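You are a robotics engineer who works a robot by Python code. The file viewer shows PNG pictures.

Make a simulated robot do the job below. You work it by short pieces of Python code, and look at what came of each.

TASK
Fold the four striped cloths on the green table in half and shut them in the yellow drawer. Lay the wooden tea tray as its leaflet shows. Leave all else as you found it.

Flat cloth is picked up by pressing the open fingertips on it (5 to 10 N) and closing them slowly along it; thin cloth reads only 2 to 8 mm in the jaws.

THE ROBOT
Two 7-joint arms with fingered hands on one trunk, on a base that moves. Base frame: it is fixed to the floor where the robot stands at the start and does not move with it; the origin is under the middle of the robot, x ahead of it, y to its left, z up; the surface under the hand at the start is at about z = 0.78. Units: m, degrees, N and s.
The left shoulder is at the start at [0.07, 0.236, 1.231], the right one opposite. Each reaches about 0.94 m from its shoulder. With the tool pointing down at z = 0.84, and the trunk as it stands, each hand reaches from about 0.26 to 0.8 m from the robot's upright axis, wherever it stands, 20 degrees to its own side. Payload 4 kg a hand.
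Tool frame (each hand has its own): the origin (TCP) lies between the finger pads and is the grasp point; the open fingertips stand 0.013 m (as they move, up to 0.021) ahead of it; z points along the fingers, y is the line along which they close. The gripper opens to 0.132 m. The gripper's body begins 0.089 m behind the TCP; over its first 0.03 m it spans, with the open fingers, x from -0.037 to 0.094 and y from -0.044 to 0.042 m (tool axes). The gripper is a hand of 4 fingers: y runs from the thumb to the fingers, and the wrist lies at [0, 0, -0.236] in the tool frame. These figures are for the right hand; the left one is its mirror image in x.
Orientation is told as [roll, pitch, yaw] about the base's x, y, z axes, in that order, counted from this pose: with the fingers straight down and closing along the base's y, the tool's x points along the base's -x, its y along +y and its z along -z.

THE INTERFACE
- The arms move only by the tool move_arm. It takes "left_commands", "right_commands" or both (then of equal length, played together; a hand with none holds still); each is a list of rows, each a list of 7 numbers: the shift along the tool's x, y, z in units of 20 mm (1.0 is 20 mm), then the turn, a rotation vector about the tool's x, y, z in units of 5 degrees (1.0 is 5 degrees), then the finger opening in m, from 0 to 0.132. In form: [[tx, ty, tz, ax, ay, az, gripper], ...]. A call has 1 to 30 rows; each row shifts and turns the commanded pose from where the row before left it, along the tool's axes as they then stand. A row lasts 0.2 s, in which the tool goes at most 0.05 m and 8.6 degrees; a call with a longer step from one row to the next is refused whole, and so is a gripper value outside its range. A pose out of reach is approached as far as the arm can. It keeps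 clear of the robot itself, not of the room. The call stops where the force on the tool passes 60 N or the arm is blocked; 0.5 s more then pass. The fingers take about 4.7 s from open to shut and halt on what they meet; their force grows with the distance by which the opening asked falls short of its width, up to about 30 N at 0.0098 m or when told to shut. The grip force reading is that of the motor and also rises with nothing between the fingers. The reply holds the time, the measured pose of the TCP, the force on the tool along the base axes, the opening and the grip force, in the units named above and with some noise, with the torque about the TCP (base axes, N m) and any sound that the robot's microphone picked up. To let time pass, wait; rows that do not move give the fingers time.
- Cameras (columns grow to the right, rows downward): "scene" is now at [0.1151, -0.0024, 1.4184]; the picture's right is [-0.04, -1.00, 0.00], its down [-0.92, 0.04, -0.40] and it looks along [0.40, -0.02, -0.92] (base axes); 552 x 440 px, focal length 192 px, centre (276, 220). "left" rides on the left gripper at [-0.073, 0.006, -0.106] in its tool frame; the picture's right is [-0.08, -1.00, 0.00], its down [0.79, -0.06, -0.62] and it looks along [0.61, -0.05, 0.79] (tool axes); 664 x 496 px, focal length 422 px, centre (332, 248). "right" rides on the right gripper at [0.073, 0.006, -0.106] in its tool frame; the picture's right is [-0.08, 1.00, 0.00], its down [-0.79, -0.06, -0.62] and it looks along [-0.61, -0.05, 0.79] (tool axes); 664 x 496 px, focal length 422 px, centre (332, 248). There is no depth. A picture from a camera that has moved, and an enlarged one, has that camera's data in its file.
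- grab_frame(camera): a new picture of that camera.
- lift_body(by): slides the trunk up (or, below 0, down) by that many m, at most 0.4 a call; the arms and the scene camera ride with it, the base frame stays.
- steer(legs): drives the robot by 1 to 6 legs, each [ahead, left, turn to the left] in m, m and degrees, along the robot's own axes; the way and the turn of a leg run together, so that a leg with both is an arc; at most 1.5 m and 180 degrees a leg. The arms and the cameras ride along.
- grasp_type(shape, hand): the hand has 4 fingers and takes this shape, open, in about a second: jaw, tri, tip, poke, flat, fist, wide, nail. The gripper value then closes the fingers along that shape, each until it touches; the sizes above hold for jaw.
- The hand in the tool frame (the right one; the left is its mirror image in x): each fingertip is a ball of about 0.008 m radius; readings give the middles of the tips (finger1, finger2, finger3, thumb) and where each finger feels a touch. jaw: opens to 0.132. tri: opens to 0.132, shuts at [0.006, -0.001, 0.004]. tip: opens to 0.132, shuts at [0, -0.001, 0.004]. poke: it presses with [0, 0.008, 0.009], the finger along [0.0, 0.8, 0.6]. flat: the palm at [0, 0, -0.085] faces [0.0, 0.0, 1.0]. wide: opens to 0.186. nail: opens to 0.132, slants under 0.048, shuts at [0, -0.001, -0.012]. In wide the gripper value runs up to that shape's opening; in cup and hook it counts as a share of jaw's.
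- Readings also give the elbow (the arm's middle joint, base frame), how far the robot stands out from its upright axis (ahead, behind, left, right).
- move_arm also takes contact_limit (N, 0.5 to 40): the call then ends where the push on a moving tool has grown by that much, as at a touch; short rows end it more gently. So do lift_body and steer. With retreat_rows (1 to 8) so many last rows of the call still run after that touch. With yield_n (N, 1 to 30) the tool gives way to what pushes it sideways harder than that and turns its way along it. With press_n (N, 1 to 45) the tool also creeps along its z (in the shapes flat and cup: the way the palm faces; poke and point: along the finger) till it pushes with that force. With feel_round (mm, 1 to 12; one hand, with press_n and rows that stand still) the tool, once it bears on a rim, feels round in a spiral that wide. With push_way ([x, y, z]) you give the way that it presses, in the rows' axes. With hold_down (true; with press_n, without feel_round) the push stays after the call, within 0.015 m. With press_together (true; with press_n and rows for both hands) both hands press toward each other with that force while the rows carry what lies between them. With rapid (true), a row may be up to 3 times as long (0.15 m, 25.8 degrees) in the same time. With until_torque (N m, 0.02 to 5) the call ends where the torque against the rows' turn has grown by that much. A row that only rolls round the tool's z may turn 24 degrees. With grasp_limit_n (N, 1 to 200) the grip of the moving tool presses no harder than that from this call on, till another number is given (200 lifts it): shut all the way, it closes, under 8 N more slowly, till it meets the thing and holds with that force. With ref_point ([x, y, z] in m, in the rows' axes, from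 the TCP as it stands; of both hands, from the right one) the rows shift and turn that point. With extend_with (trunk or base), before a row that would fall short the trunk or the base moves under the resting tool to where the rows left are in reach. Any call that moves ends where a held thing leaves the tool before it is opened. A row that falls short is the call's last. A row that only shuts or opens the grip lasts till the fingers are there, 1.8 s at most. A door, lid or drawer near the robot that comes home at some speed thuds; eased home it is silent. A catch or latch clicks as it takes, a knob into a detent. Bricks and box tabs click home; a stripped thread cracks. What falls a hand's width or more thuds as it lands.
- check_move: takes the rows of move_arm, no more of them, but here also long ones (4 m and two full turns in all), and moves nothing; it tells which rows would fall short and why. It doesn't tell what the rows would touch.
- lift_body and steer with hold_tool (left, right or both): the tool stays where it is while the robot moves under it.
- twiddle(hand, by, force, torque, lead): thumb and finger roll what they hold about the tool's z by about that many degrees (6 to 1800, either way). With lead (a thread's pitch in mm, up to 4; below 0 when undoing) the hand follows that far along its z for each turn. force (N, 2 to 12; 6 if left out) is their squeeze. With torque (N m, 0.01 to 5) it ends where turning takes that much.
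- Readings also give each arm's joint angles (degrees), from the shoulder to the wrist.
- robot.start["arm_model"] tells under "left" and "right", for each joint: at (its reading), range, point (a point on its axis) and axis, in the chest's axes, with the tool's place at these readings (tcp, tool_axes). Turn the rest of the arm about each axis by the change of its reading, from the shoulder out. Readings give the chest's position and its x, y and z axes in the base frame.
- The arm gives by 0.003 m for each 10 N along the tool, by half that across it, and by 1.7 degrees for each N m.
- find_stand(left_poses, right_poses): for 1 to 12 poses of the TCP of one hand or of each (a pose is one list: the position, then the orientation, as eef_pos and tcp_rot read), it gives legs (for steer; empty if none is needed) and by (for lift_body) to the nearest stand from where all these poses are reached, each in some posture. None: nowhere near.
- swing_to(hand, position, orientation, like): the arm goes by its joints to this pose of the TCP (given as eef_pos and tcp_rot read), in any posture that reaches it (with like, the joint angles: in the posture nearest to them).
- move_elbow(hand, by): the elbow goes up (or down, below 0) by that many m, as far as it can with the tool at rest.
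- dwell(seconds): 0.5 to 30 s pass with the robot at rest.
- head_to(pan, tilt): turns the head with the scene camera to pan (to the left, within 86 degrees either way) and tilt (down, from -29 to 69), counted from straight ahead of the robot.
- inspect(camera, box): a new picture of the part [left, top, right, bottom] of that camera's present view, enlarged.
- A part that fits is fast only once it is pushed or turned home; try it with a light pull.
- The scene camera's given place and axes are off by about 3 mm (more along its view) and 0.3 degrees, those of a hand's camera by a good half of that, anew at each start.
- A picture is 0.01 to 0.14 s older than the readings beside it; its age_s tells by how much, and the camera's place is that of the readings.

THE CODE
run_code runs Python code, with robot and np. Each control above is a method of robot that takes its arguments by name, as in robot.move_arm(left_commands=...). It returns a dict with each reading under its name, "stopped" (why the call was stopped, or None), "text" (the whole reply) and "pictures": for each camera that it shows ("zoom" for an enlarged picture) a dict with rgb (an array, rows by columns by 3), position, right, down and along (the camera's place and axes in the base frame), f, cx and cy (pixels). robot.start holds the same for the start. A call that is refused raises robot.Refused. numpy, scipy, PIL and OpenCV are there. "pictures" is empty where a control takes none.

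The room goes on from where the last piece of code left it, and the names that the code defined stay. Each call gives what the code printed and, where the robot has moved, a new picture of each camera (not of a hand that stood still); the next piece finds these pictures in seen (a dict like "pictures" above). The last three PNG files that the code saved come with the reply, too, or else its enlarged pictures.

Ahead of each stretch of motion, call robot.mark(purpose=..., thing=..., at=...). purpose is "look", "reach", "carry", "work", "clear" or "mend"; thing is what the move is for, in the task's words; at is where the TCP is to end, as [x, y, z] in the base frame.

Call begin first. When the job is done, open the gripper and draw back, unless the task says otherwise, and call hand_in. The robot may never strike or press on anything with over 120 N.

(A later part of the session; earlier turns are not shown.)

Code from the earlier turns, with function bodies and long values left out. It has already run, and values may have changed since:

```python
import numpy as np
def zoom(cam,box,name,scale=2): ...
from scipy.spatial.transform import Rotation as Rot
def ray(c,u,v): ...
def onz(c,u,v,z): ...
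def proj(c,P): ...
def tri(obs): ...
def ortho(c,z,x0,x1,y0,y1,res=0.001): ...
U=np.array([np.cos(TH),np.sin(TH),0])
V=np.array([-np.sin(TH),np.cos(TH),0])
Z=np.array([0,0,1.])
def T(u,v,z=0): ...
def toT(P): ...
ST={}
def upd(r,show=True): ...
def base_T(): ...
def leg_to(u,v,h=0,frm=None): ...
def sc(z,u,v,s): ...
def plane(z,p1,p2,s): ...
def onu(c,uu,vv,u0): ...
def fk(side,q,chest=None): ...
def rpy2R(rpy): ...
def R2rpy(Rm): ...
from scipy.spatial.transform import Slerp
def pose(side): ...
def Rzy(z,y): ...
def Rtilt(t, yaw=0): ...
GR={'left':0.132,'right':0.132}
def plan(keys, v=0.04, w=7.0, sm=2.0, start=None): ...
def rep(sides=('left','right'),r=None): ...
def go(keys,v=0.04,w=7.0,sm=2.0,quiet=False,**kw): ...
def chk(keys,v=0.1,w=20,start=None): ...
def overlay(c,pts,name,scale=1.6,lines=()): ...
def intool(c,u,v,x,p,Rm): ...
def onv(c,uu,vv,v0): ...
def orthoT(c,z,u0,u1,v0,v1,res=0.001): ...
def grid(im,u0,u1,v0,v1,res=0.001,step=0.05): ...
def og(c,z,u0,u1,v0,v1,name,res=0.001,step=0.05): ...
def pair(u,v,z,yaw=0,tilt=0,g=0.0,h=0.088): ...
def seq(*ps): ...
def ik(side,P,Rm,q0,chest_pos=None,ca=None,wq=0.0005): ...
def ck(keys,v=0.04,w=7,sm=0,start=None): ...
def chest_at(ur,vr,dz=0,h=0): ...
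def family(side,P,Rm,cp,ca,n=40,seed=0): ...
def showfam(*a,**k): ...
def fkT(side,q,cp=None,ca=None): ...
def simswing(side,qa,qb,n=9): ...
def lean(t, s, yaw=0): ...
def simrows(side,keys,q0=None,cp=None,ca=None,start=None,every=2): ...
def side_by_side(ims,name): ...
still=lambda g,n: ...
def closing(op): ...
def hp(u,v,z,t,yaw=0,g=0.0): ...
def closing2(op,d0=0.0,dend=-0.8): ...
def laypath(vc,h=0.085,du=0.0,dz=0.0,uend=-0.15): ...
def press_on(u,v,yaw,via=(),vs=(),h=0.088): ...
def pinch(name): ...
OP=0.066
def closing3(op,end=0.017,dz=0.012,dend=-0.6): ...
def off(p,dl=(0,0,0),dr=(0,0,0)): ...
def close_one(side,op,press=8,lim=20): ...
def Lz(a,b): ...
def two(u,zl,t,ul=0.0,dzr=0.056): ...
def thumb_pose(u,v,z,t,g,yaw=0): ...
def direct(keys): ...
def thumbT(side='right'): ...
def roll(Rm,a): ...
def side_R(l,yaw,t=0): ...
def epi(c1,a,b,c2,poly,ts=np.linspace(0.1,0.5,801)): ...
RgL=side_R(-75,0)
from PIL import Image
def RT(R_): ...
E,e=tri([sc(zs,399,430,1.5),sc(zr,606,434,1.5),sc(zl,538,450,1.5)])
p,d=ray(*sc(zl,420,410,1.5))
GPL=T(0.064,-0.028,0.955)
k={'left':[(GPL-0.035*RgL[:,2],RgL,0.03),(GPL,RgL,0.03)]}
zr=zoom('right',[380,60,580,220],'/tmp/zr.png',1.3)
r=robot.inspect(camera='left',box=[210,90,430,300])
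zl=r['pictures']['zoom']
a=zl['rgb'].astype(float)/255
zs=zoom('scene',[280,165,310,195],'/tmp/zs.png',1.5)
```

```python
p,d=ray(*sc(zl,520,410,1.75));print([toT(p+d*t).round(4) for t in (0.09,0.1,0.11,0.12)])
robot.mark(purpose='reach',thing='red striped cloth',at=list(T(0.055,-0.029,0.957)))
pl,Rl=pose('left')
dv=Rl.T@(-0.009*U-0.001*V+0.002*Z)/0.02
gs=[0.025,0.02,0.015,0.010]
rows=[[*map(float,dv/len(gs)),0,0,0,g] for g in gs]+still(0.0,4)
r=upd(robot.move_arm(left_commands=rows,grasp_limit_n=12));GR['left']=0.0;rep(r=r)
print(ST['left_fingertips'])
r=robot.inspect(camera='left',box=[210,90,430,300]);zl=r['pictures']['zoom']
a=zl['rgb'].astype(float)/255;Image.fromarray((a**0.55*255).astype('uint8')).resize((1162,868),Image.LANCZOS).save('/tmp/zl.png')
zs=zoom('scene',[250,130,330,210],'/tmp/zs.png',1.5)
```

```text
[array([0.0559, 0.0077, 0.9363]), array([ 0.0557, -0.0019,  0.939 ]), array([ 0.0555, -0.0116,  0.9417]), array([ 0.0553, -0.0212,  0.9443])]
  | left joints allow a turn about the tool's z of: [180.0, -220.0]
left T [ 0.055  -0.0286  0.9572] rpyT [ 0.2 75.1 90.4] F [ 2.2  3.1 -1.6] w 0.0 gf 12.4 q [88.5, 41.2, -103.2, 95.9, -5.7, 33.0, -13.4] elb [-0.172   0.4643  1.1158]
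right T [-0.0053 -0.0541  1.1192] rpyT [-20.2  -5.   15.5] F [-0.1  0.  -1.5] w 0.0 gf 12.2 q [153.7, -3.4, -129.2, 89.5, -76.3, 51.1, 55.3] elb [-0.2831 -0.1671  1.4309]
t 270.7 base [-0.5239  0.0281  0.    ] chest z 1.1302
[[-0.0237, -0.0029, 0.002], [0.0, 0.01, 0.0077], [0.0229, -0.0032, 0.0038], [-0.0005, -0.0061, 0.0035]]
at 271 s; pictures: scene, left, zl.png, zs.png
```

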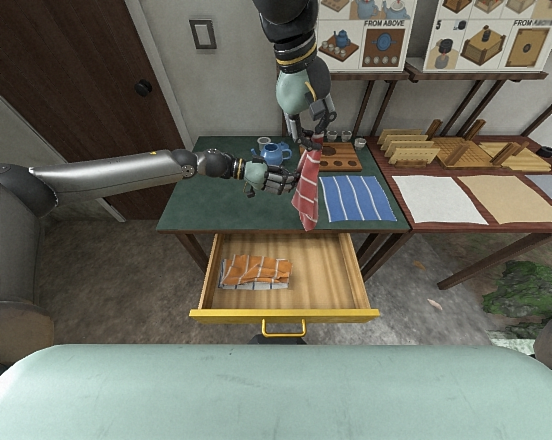

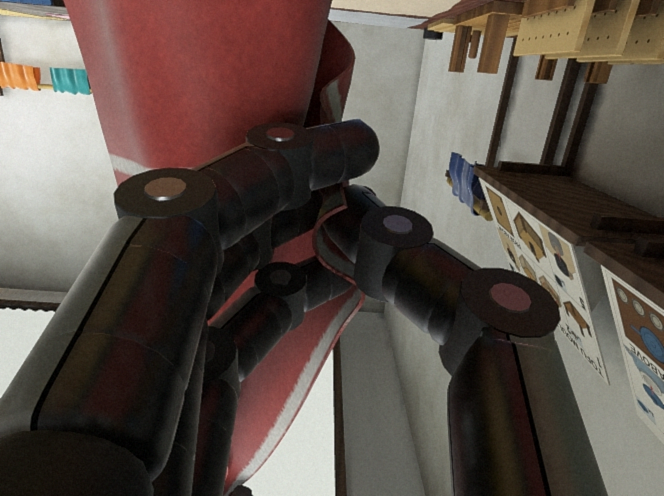

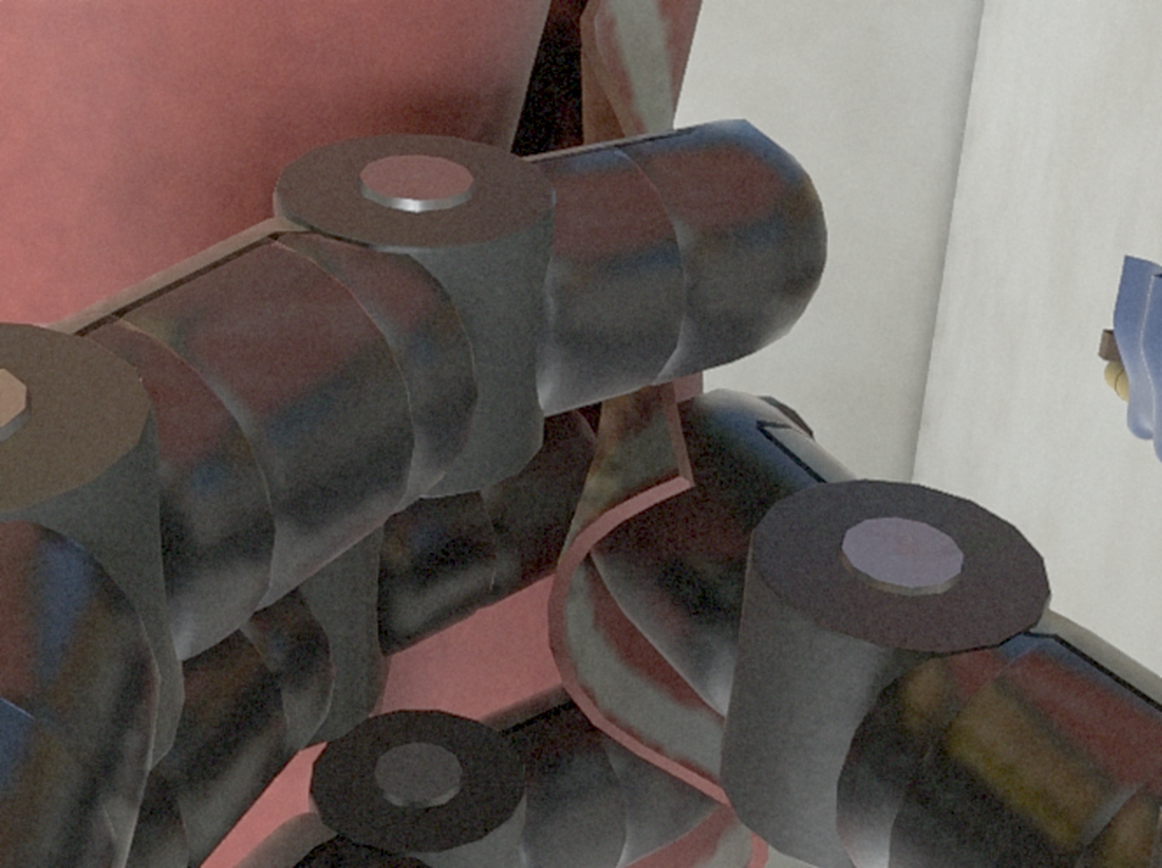

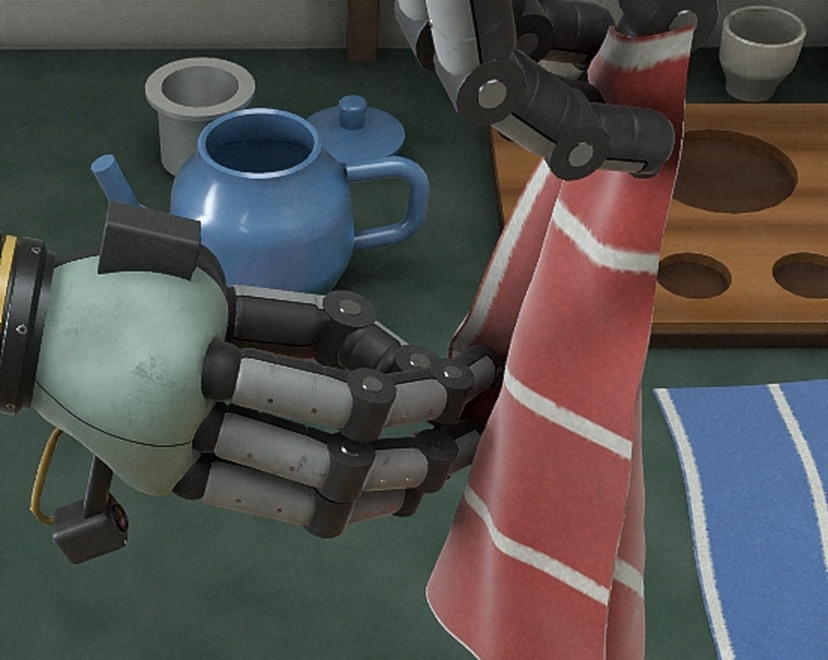

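```python
pr,Rr=pose('right');pl,Rl=pose('left')
d0=pl-pr;print(np.linalg.norm(d0))
VC=-0.103
def slerpR(A,B,f): return Slerp([0,1],Rot.from_matrix([A,B]))(f).as_matrix()
def slerpv(a,b,f):
    a=a/np.linalg.norm(a);b=b/np.linalg.norm(b);w=np.arccos(a@b);return (np.sin((1-f)*w)*a+np.sin(f*w)*b)/np.sin(w)
ks={'left':[],'right':[]}
rp=[(-0.025,-0.09,1.125),(-0.06,-0.13,1.11),(-0.10,-0.165,1.07),(-0.145,-0.185,1.01),(-0.18,VC-0.087,0.94)]
fs=[0.25,0.5,0.75,1,1];fr=[0.35,0.7,0.95,1,1];Ls=[0.168,0.166,0.168,0.172,0.174]
for P,f,f2,L in zip(rp,fs,fr,Ls):
    P=T(*P);tl=12 if P[2]>0.95 else 8
    ks['right'].append((P,slerpR(Rr,Rtilt(tl),f2),0.0))
    ks['left'].append((P+L*slerpv(d0,V,f),slerpR(Rl,Rtilt(tl),f),0.0))
    print(toT(ks['left'][-1][0]))
ck(ks)
print('R');simrows('right',ks['right'],every=3);print('L');simrows('left',ks['left'],every=3)
_,pa=plan(ks,0.035,6,2)
print([round(float(np.linalg.norm(a[0]-b[0])),3) for a,b in zip(pa['left'],pa['right'])])
```

```text
0.17474243903528408
[ 0.0264 -0.0091  0.987 ]
[-0.0221 -0.0043  1.0083]
[-0.0796 -0.0075  1.0151]
[-0.145 -0.013  1.01 ]
[-0.18  -0.016  0.94 ]
15 ['right hand would fall short: row 14, 15 (row 14: joint 4 at its end (1 is at the shoulder); short by 0.026 m and 1.0 degrees; the last pose is in reach with the trunk moved by -0.1 m; with extend_with the robot looks for a place from which the rows are in reach)']
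R
   [-0.0102 -0.0631  1.1206] [ 154.   -1. -129.   93.  -74.   50.   51.] 0.0
   [-0.025 -0.09   1.125] [ 159.    9. -129.  103.  -68.   46.   36.] 0.0
   [-0.0512 -0.12    1.1138] [ 163.   19. -130.  114.  -63.   43.   21.] 0.0
   [-0.088  -0.1545  1.082 ] [ 166.   30. -133.  126.  -58.   39.    5.] 0.0
   [-0.1464 -0.1852  1.0073] [ 167.   41. -137.  143.  -56.   30.    1.] 0.0
   [-0.18 -0.19  0.94] [ 125.   52. -100.  144.  -84.   23.    1.] 0.011
L
   [ 0.0446 -0.0215  0.968 ] [  95.   42. -105.   99.  -12.   30.  -12.] 0.0
   [ 0.0044 -0.0069  0.9967] [ 112.   40. -107.  110.  -32.   22.   -5.] 0.0
   [-0.0533 -0.0061  1.012 ] [ 126.   30. -105.  117.  -49.   20.    8.] 0.0
   [-0.121  -0.011   1.0119] [ 137.   13. -102.  120.  -62.   26.   22.] 0.0
   [-0.18  -0.016  0.94 ] [ 133.    3. -102.  125.  -62.   23.   34.] 0.0
[0.174, 0.171, 0.169, 0.168, 0.167, 0.167, 0.165, 0.164, 0.165, 0.165, 0.164, 0.165, 0.166, 0.167, 0.167, 0.169, 0.172, 0.173, 0.174, 0.174]
at 273 s; pictures: scene
```

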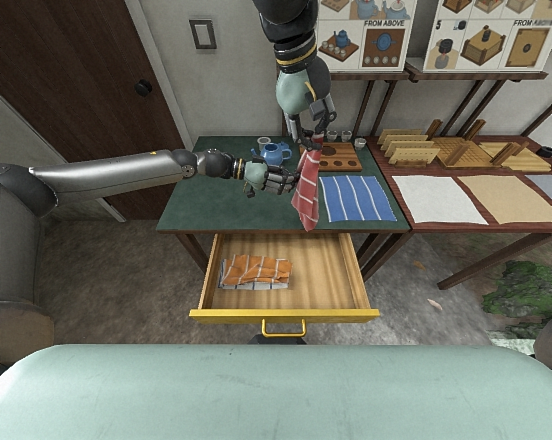

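```python
ks={'left':[],'right':[]}
rp=[(-0.025,-0.09,1.125),(-0.06,-0.13,1.11),(-0.10,-0.165,1.07),(-0.14,-0.185,1.01),(-0.172,VC-0.087,0.925)]
for P,f,f2,L,tl in zip(rp,fs,fr,Ls,[8,8,6,2,-1]):
    P=T(*P)
    ks['right'].append((P,slerpR(Rr,Rtilt(tl),f2),0.0))
    ks['left'].append((P+L*slerpv(d0,V,f),slerpR(Rl,Rtilt(tl),f),0.0))
ck(ks)
H=0.087
drape=[pair(-0.175,VC,0.885,0,-1,0.0,H),pair(-0.15,VC,0.855,0,3,0.0,H),pair(-0.10,VC,0.815,0,14,0.0,H),pair(-0.045,VC,0.775,0,25,0.0,H)]
back=[pair(-0.075,VC,0.735,0,26,0.0,H),pair(-0.12,VC,0.70,0,22,0.0,H),pair(-0.155,VC,0.685,0,16,0.0,H)]
k2=seq(*drape,*back)
kk={s:ks[s]+k2[s] for s in ks}
ck(kk,v=0.06,w=9)
print('R');simrows('right',kk['right'],every=3);print('L');simrows('left',kk['left'],every=3)
```

```text
16 ['every row is in reach']
18 ['every row is in reach']
R
   [-0.0104 -0.0633  1.1207] [ 154.   -0. -129.   92.  -74.   50.   50.] 0.0
   [-0.026  -0.0911  1.1246] [ 159.    9. -129.  102.  -68.   47.   35.] 0.0
   [-0.0529 -0.1219  1.113 ] [ 162.   19. -131.  112.  -62.   46.   18.] 0.0
   [-0.0911 -0.1572  1.0789] [ 165.   29. -134.  123.  -58.   44.    0.] 0.0
   [-0.1462 -0.186   0.9935] [ 161.   37. -139.  136.  -55.   37.   -4.] 0.0
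   [-0.1726 -0.19    0.8821] [ 147.   37. -144.  142.  -50.   18.    0.] 0.0
   [-0.0856 -0.19    0.8045] [ 130.   34. -147.  136.  -45.  -14.   -3.] 0.0
   [-0.0884 -0.19    0.7246] [ 112.   35. -147.  134.  -42.  -39.   -7.] 0.0
   [-0.155 -0.19   0.685] [ 105.   34. -147.  136.  -43.  -38.   -5.] 0.0
L
   [ 0.0444 -0.0214  0.9683] [  95.   42. -105.   99.  -13.   30.  -12.] 0.0
   [ 0.003  -0.0068  0.9973] [ 113.   40. -107.  109.  -33.   24.   -4.] 0.0
   [-0.0563 -0.0062  1.0124] [ 126.   29. -106.  115.  -50.   25.    8.] 0.0
   [-0.1221 -0.0114  1.0115] [ 135.   12. -104.  114.  -62.   35.   17.] 0.0
   [-0.1709 -0.0159  0.9279] [ 128.    5. -105.  119.  -60.   29.   26.] 0.0
   [-0.1207 -0.016   0.8316] [ 120.   -2. -116.  117.  -57.    7.   26.] 0.0
   [-0.0602 -0.016   0.7548] [ 112.  -11. -128.  112.  -56.  -16.   29.] 0.0
   [-0.155 -0.016  0.685] [ 103.  -15. -129.  114.  -55.  -17.   34.] 0.0
at 273 s; pictures: scene
```

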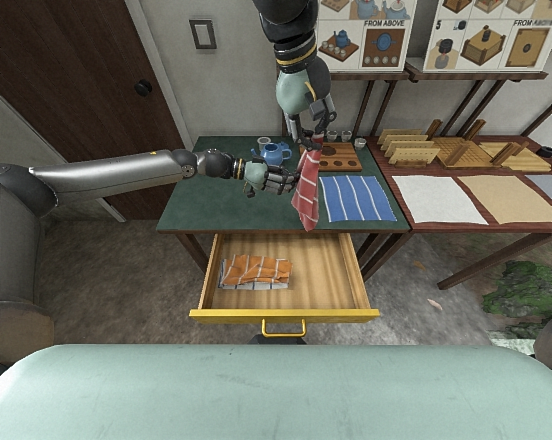

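```python
robot.mark(purpose='carry',thing='red striped cloth',at=list(ks['right'][-1][0]))
r=go(ks,v=0.025,w=5,sm=2)
print(ST['left_fingertips'],ST['right_fingertips'])
zs=zoom('scene',[220,190,400,340],'/tmp/zs.png',1.7)
```

```text
| left joints allow a turn about the tool's z of: [210.0, -150.0]
  | right joints allow a turn about the tool's z of: [170.0, -170.0]
left T [-0.172  -0.0166  0.925 ] rpyT [ 0.9 -0.4 90.1] F [-0.3 -1.1 -0.8] w 0.0 gf 12.4 q [127.6, 5.0, -104.3, 119.6, -61.4, 28.0, 26.9] elb [-0.1725  0.2589  1.337 ]
right T [-0.1716 -0.1888  0.9251] rpyT [ 1.  -0.2 89.7] F [-0.6  0.9 -0.6] w 0.0 gf 12.0 q [142.4, 46.0, -126.2, 141.9, -65.7, 25.6, 0.2] elb [-0.2804 -0.4443  1.3249]
t 278.7 base [-0.5239  0.0281  0.    ] chest z 1.1303
[[-0.0237, -0.0029, 0.002], [0.0004, 0.0109, 0.0076], [0.0231, -0.0051, 0.0037], [0.0005, -0.0042, 0.0031]] [[0.0231, -0.0011, 0.0018], [0.0002, 0.0083, 0.0075], [-0.0232, -0.0034, 0.002], [-0.0006, -0.0074, 0.0031]]
at 279 s; pictures: scene, right, left, zs.png
```

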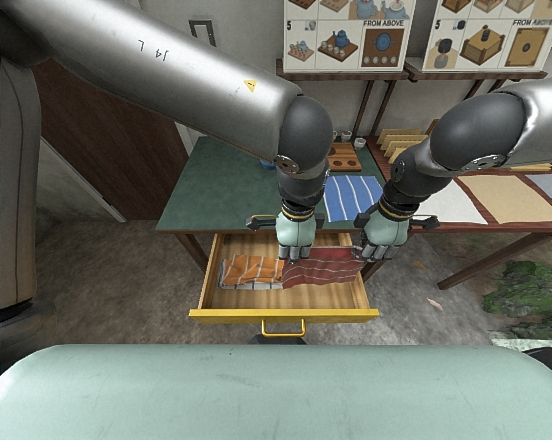

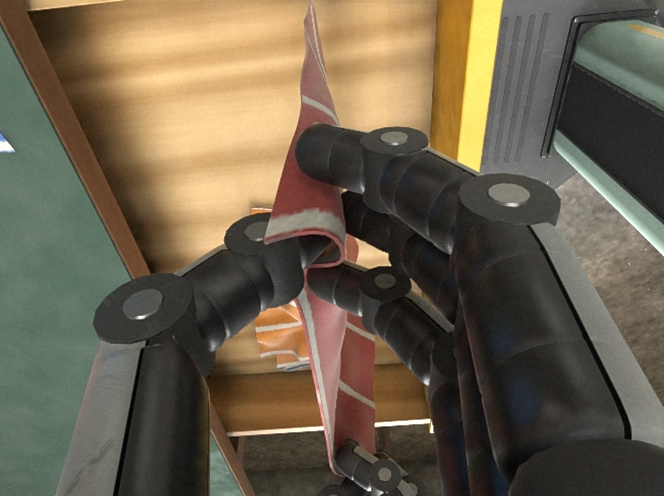

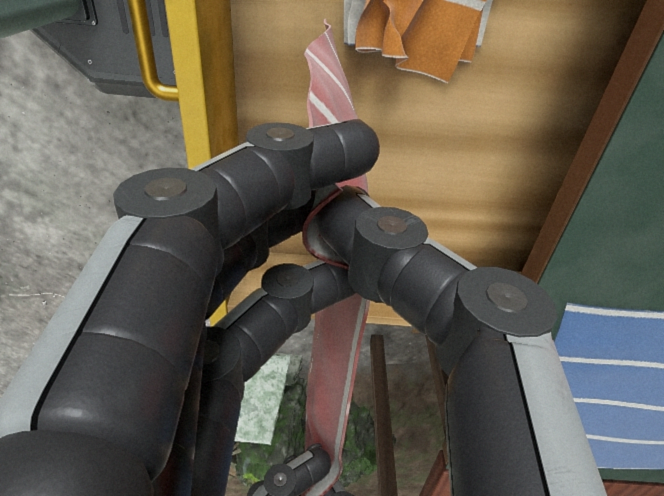

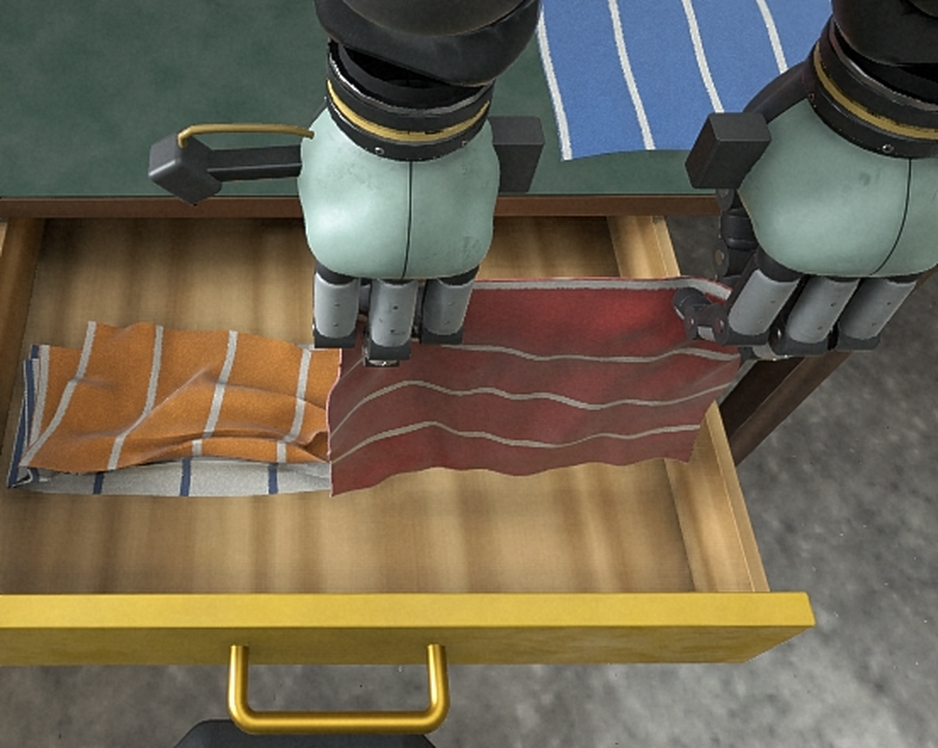

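```python
cl=seen['left'];cr=seen['right']
F_,e=tri([sc(zs,332,496,1.7),(cl,326,19)]);print('left bottom',toT(F_),e)
C_,e=tri([sc(zs,690,462,1.7),(cr,311,-1)]);print('right bottom',toT(C_),e)
for a,b in [(400,480),(480,468),(520,476),(560,470),(640,462)]:
    print(toT(onz(*sc(zs,a,b,1.7),0.70)))
print('wall foot',toT(onz(*sc(zs,692,585,1.7),0.657)),toT(onz(*sc(zs,668,470,1.7),0.657)))
print('orange corner',toT(onz(cl,447,82,0.672)),'white',toT(onz(cl,346,44,0.665)),toT(onz(cl,488,46,0.665)))
```

```text
left bottom [-0.1823  0.0002  0.682 ] [0.0010435472758449078, 0.0010435472758449046]
right bottom [-0.1697 -0.2255  0.7254] [0.006236816966860977, 0.006236816966861028]
[-0.1781 -0.0436  0.7   ]
[-0.1701 -0.0976  0.7   ]
[-0.1755 -0.1236  0.7   ]
[-0.1715 -0.1508  0.7   ]
[-0.1661 -0.2054  0.7   ]
wall foot [-0.233  -0.2373  0.657 ] [-0.1564 -0.2395  0.657 ]
orange corner [-0.0795 -0.0404  0.672 ] white [-0.165 -0.02   0.665] [-0.0519 -0.0121  0.665 ]
at 279 s; pictures: none, as the robot has not moved
```

```python
zr=zoom('right',[260,0,370,80],'/tmp/zr.png',1)
zl=zoom('left',[280,0,390,80],'/tmp/zl.png',1)
zs=zoom('scene',[270,240,380,310],'/tmp/zs.png',2)
```

```text
at 279 s; pictures: zr.png, zl.png, zs.png
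```

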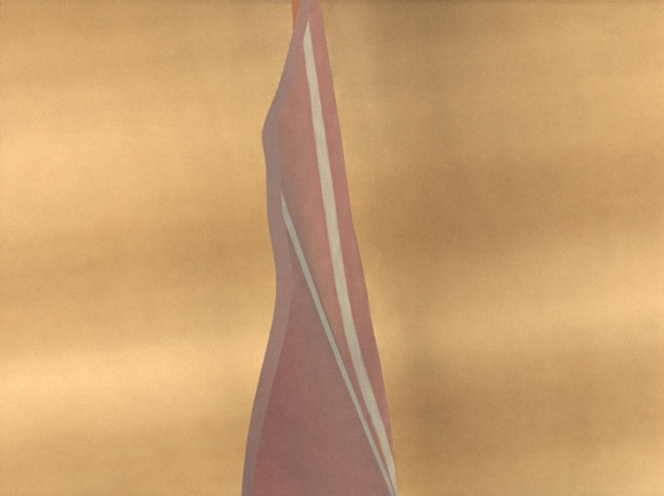

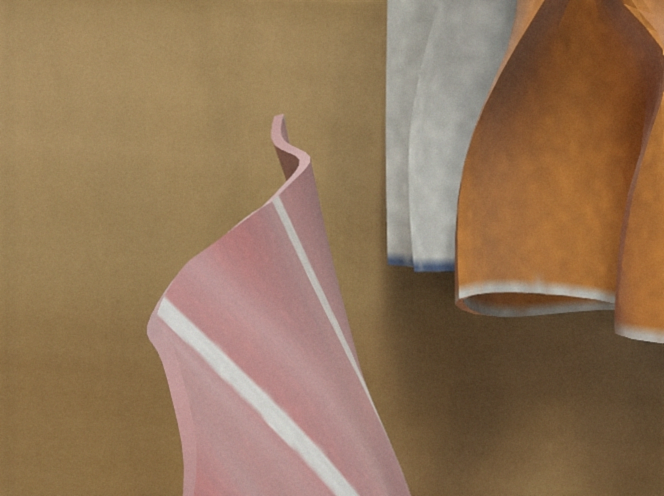

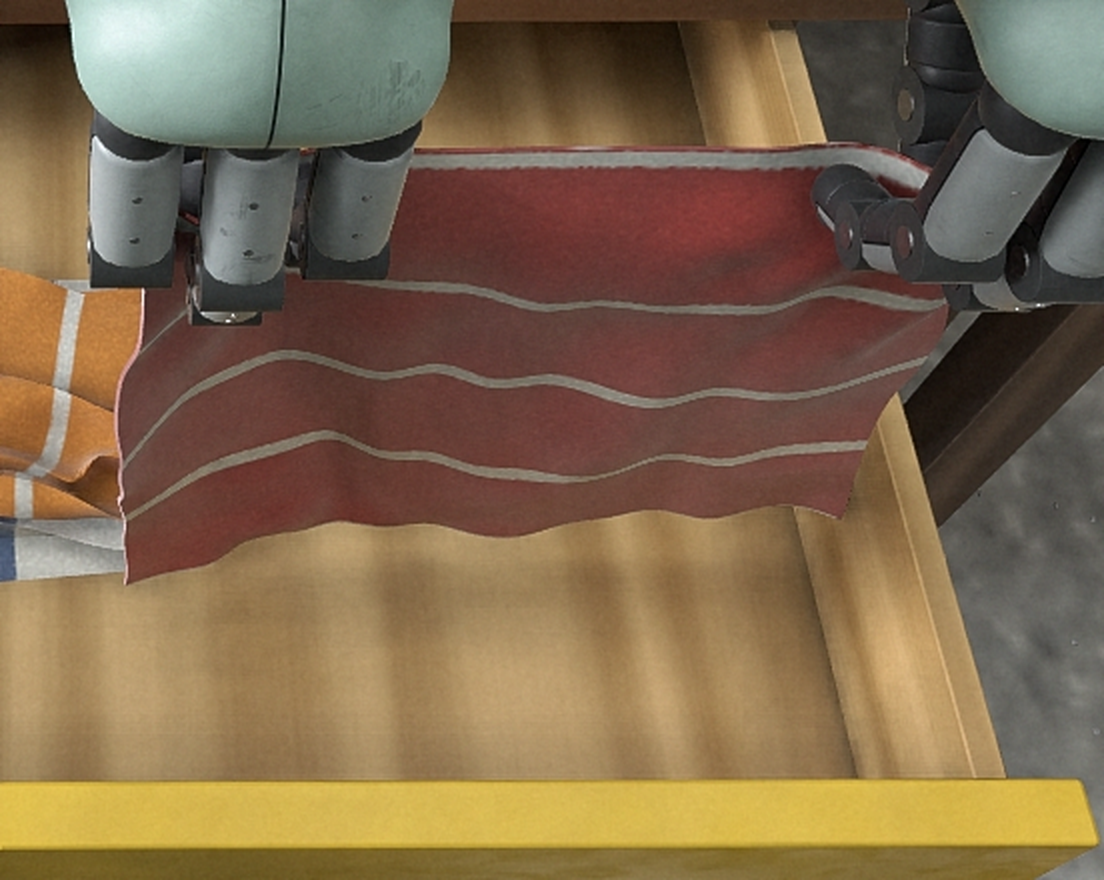

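```python
VC=-0.094
drape=[pair(-0.175,VC,0.902,0,-1,0.0,H),pair(-0.15,VC,0.876,0,3,0.0,H),pair(-0.10,VC,0.825,0,13,0.0,H),pair(-0.048,VC,0.772,0,24,0.0,H)]
kd=seq(*drape);ck(kd)
robot.mark(purpose='work',thing='red striped cloth',at=list(kd['right'][-1][0]))
r=go(kd,v=[0.012,0.014,0.018,0.018],w=5,sm=2)
zs=zoom('scene',[250,220,390,320],'/tmp/zs.png',2)
```

```text
6 ['every row is in reach']
  | left joints allow a turn about the tool's z of: [120.0, -150.0]
  | right joints allow a turn about the tool's z of: [180.0, -160.0]
left T [-0.048  -0.0076  0.7714] rpyT [-23.7   0.2  89.8] F [ 0.  -0.5 -0.8] w 0.0 gf 12.1 q [113.5, -5.9, -125.6, 112.7, -56.4, -13.4, 24.6] elb [-0.132   0.1981  1.251 ]
right T [-0.0483 -0.1814  0.7722] rpyT [-24.1   0.   90. ] F [-0.5  0.9 -0.2] w 0.0 gf 11.8 q [105.7, 44.4, -123.8, 131.6, -62.1, -30.2, -8.6] elb [-0.1927 -0.436   1.1861]
t 282.4 base [-0.5239  0.0281  0.    ] chest z 1.1308
at 282 s; pictures: scene, right, left, zs.png
```

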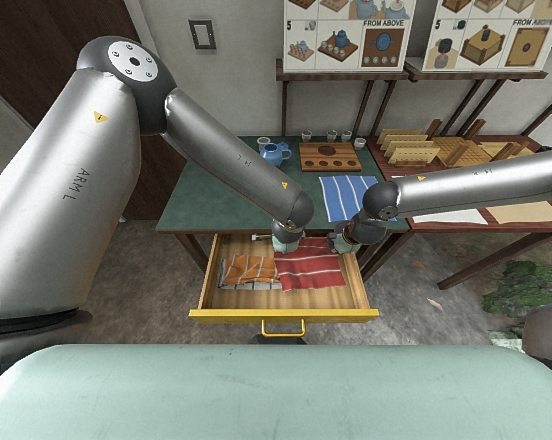

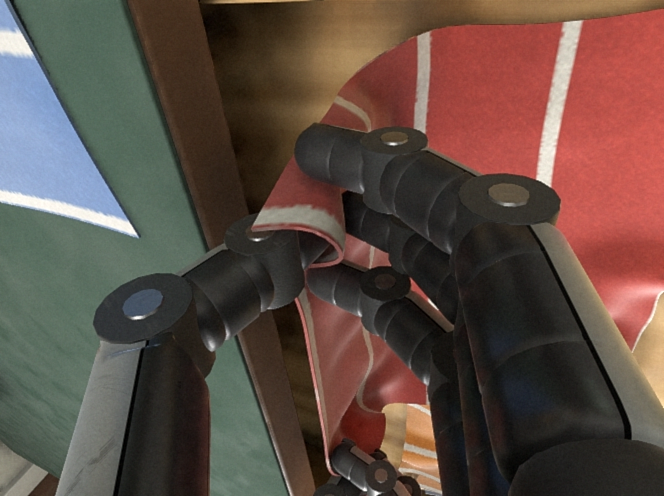

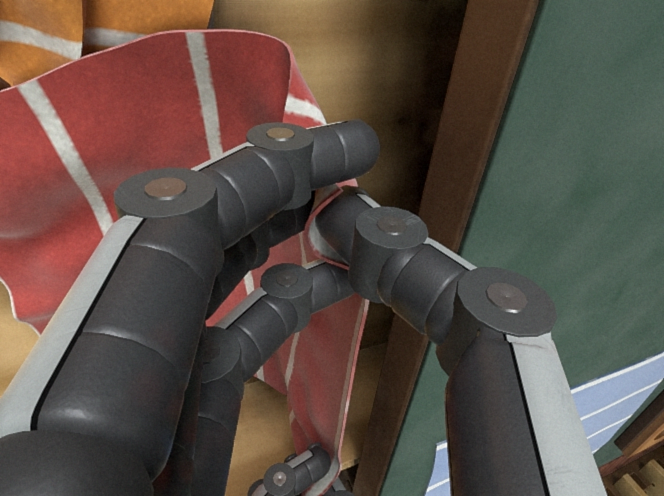

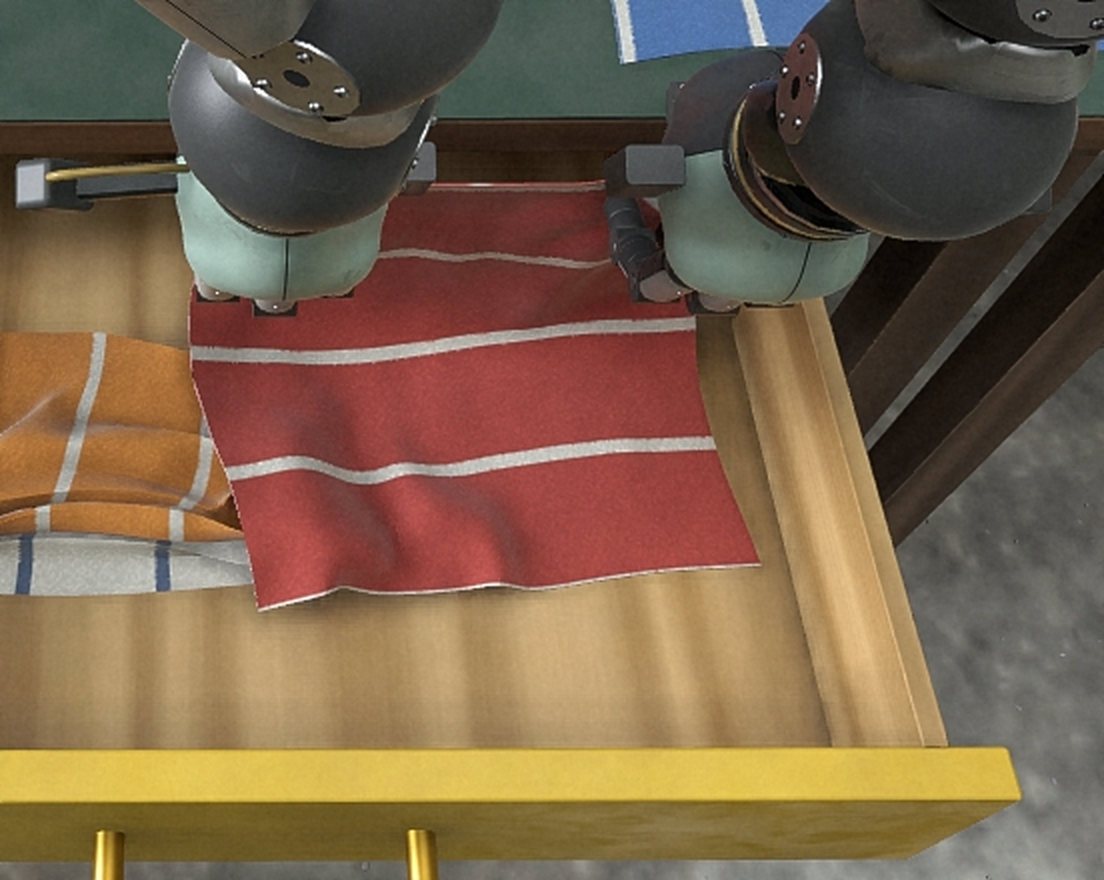

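```python
for (a,b),z in [((259,609),0.664),((760,565),0.659),((520,588),0.66),((228,475),0.675),((714,442),0.659),((192,354),0.68),((695,324),0.659)]:
    print((a,b),toT(onz(*sc(zs,a,b,2),z)))
```

```text
(259, 609) [-0.1832 -0.0008  0.664 ]
(760, 565) [-0.1624 -0.2254  0.659 ]
(520, 588) [-0.1729 -0.1166  0.66  ]
(228, 475) [-0.127   0.0123  0.675 ]
(714, 442) [-0.1045 -0.2168  0.659 ]
(192, 354) [-0.0695  0.0289  0.68  ]
(695, 324) [-0.043  -0.2201  0.659 ]
at 282 s; pictures: none, as the robot has not moved
```

```python
def two(l,r_,g=0.0,yaw=0): return {'left':hp(*l,yaw=yaw,g=g),'right':hp(*r_,yaw=yaw,g=g)}
kb=seq(two((-0.085,-0.008,0.755,24),(-0.075,-0.182,0.748,24),yaw=2),
       two((-0.13,-0.010,0.72,20),(-0.113,-0.183,0.71,20),yaw=4),
       two((-0.158,-0.011,0.697,15),(-0.137,-0.184,0.684,16),yaw=5))
ck(kb)
robot.mark(purpose='work',thing='red striped cloth',at=list(kb['right'][-1][0]))
r=go(kb,v=0.018,w=5,sm=2)
zs=zoom('scene',[250,220,390,320],'/tmp/zs.png',2)
```

```text
4 ['every row is in reach']
  | left joints allow a turn about the tool's z of: [140.0, -140.0]
  | right joints allow a turn about the tool's z of: [190.0, -160.0]
left T [-0.157  -0.0107  0.6967] rpyT [-15.1  -0.1  94.9] F [ 0.3 -1.1 -1.2] w 0.0 gf 12.4 q [98.4, -9.2, -122.6, 115.3, -64.8, -18.5, 37.1] elb [-0.1164  0.1766  1.1638]
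right T [-0.137  -0.1836  0.6842] rpyT [-15.9  -0.1  95. ] F [-1.   1.8 -0.3] w 0.0 gf 12.6 q [88.2, 48.3, -122.2, 132.8, -59.5, -38.4, -18.1] elb [-0.2041 -0.4534  1.1072]
t 284.9 base [-0.5239  0.0281  0.    ] chest z 1.1312
at 285 s; pictures: scene, right, left, zs.png
```

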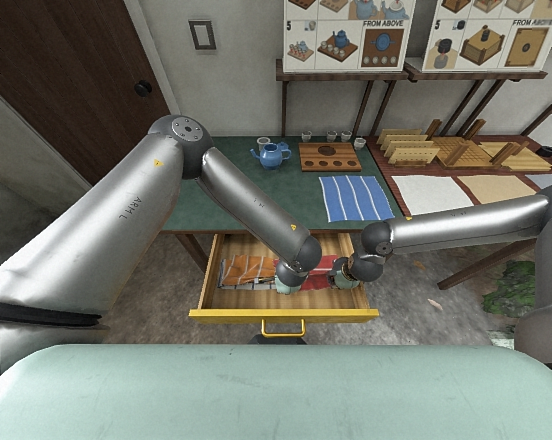

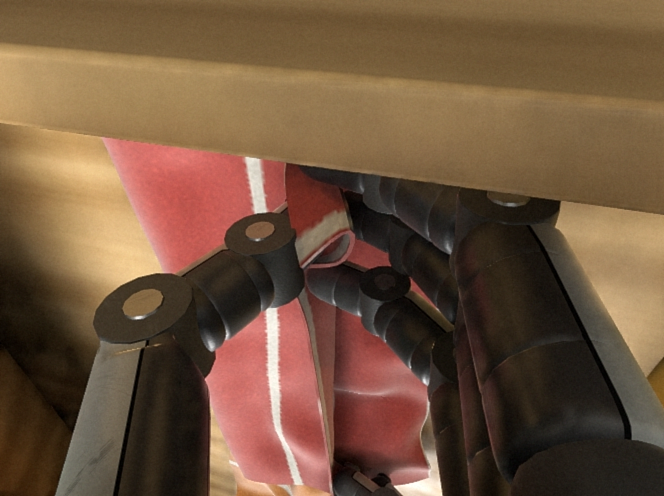

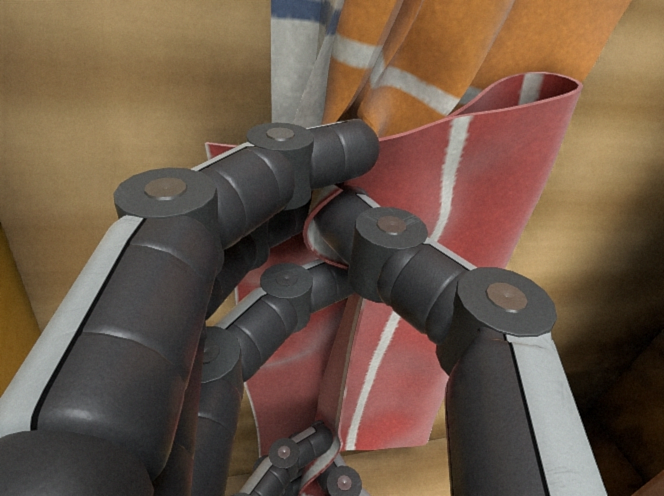

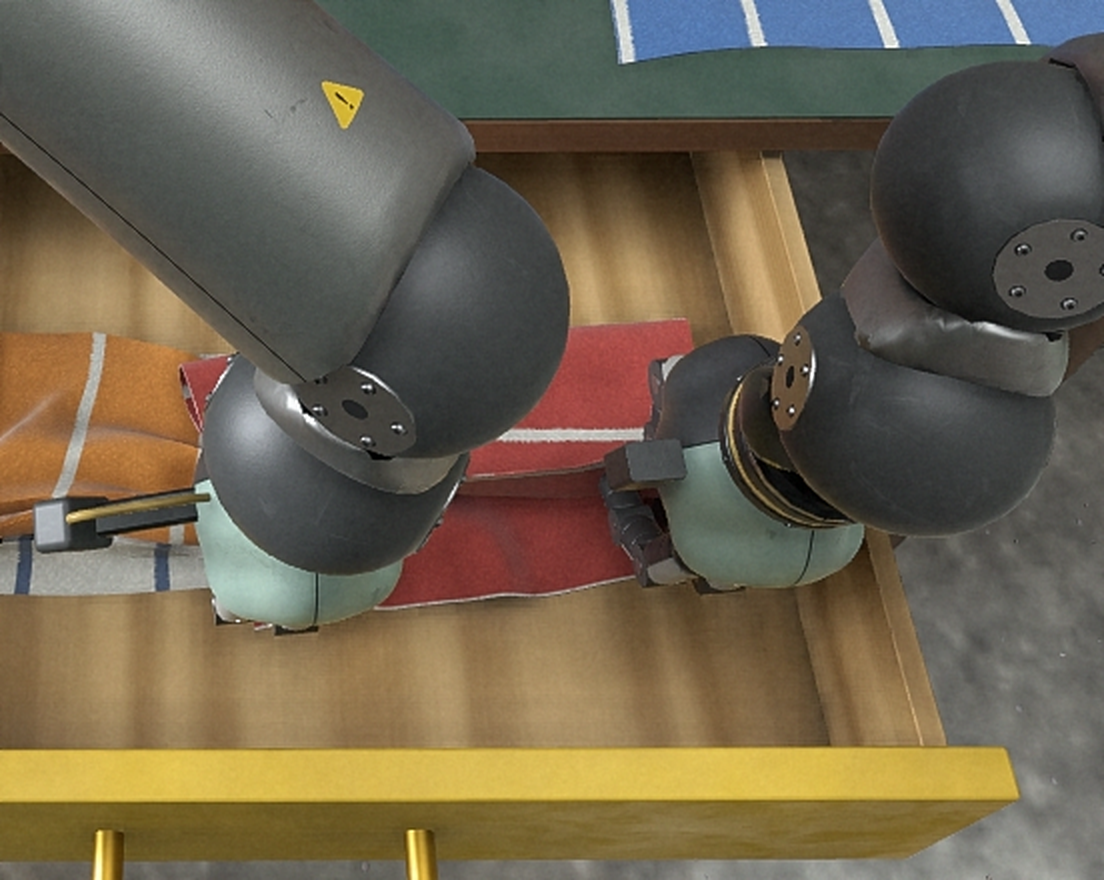

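```python
kr=seq(two((-0.170,-0.012,0.696,9),(-0.150,-0.184,0.683,13),0.024,5),
       two((-0.184,-0.012,0.696,-3),(-0.170,-0.184,0.683,5),0.024,4),
       two((-0.180,-0.012,0.75,-3),(-0.170,-0.184,0.74,3),0.024,3),
       two((-0.13,0.0,0.88,0),(-0.13,-0.19,0.88,0),OP,0))
ck(kr)
robot.mark(purpose='clear',thing='red striped cloth',at=list(kr['right'][-1][0]))
r=go(kr,v=[0.0028,0.006,0.02,0.04],w=4,sm=1.5)
zs=zoom('scene',[200,220,390,330],'/tmp/zs.png',2)
```

```text
8 ['every row is in reach']
  | left joints allow a turn about the tool's z of: [200.0, -150.0]
  | right joints allow a turn about the tool's z of: [170.0, -170.0]
left T [-0.131  -0.0002  0.8806] rpyT [ 0.   0.2 90.1] F [-0.2 -0.  -0.8] w 0.0654 gf 0.1 q [117.4, 7.9, -105.7, 116.0, -67.3, 19.0, 18.4] elb [-0.1401  0.2764  1.283 ]
right T [-0.1298 -0.1899  0.8799] rpyT [-0.2  0.2 90. ] F [-0.5  0.  -0.4] w 0.0648 gf 0.1 q [125.2, 46.7, -118.4, 134.6, -72.6, 15.0, -5.7] elb [-0.2341 -0.4455  1.2669]
t 288.9 base [-0.5239  0.0281  0.    ] chest z 1.1308
at 289 s; pictures: scene, right, left, zs.png
```

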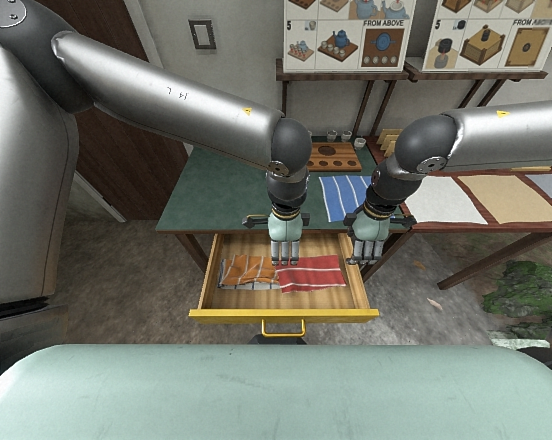

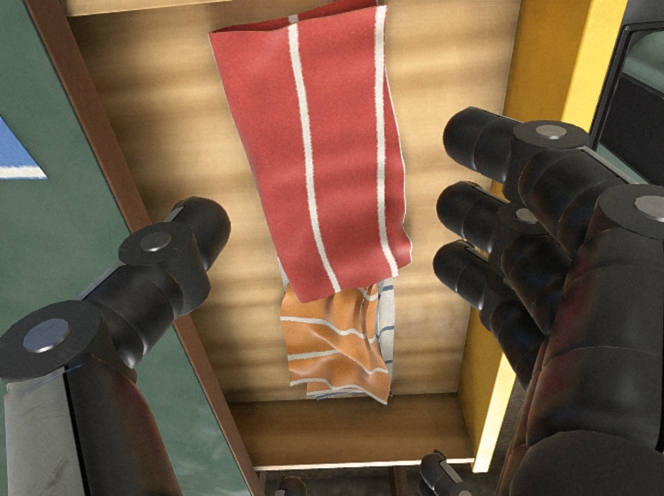

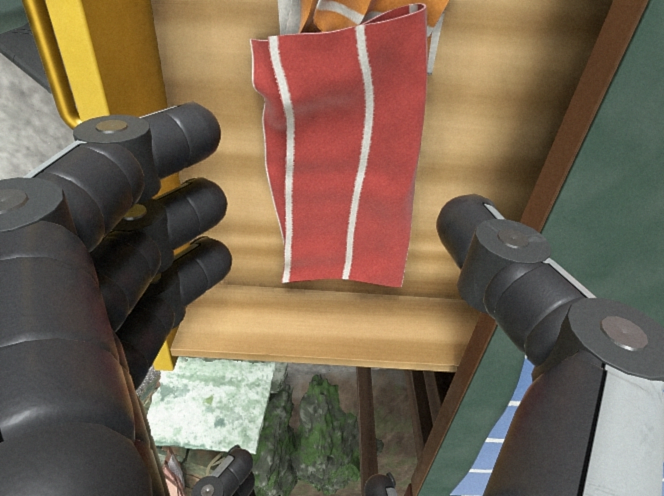

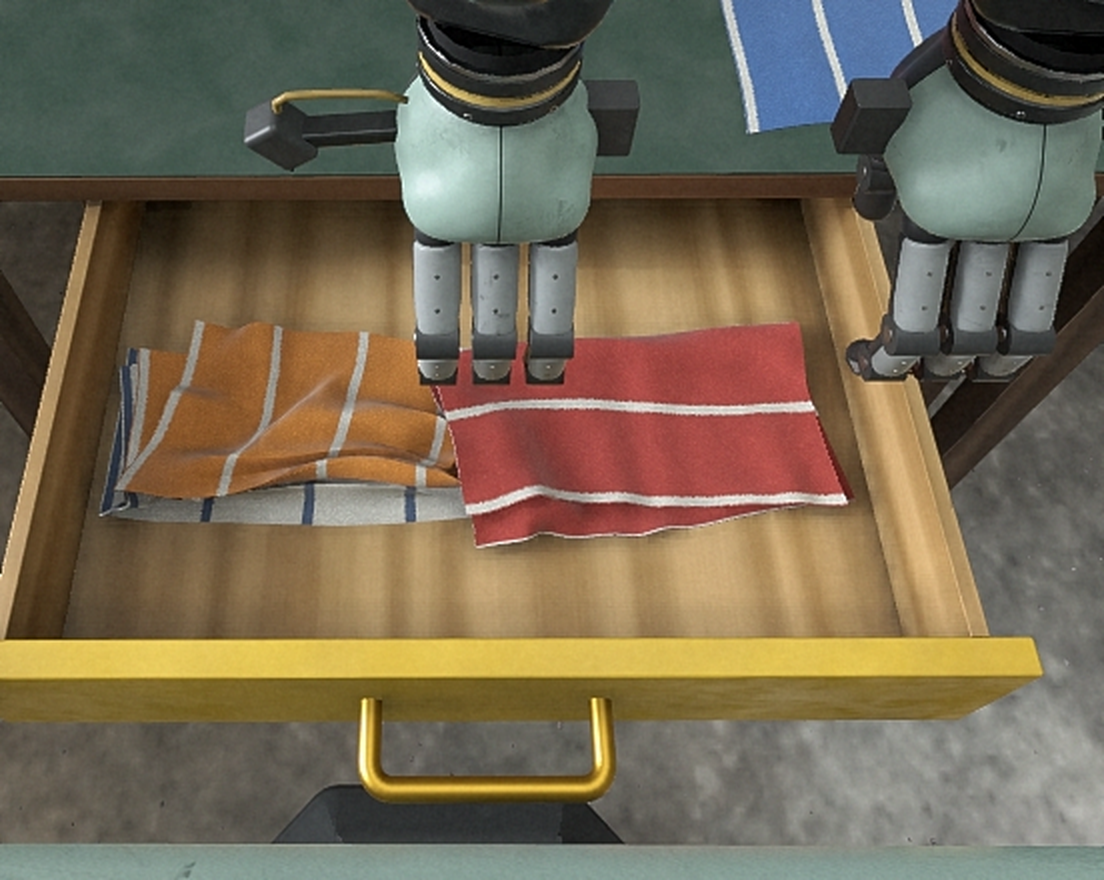

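```python
zs=zoom('scene',[212,240,302,305],'/tmp/zs.png',2)
og(zs,0.675,-0.22,0.0,-0.06,0.26,'/tmp/o1.png',res=0.0003,step=0.02)
zr=zoom('right',[240,260,440,420],'/tmp/zr.png',1.6)
```

```text
at 289 s; pictures: zs.png, o1.png, zr.png
```

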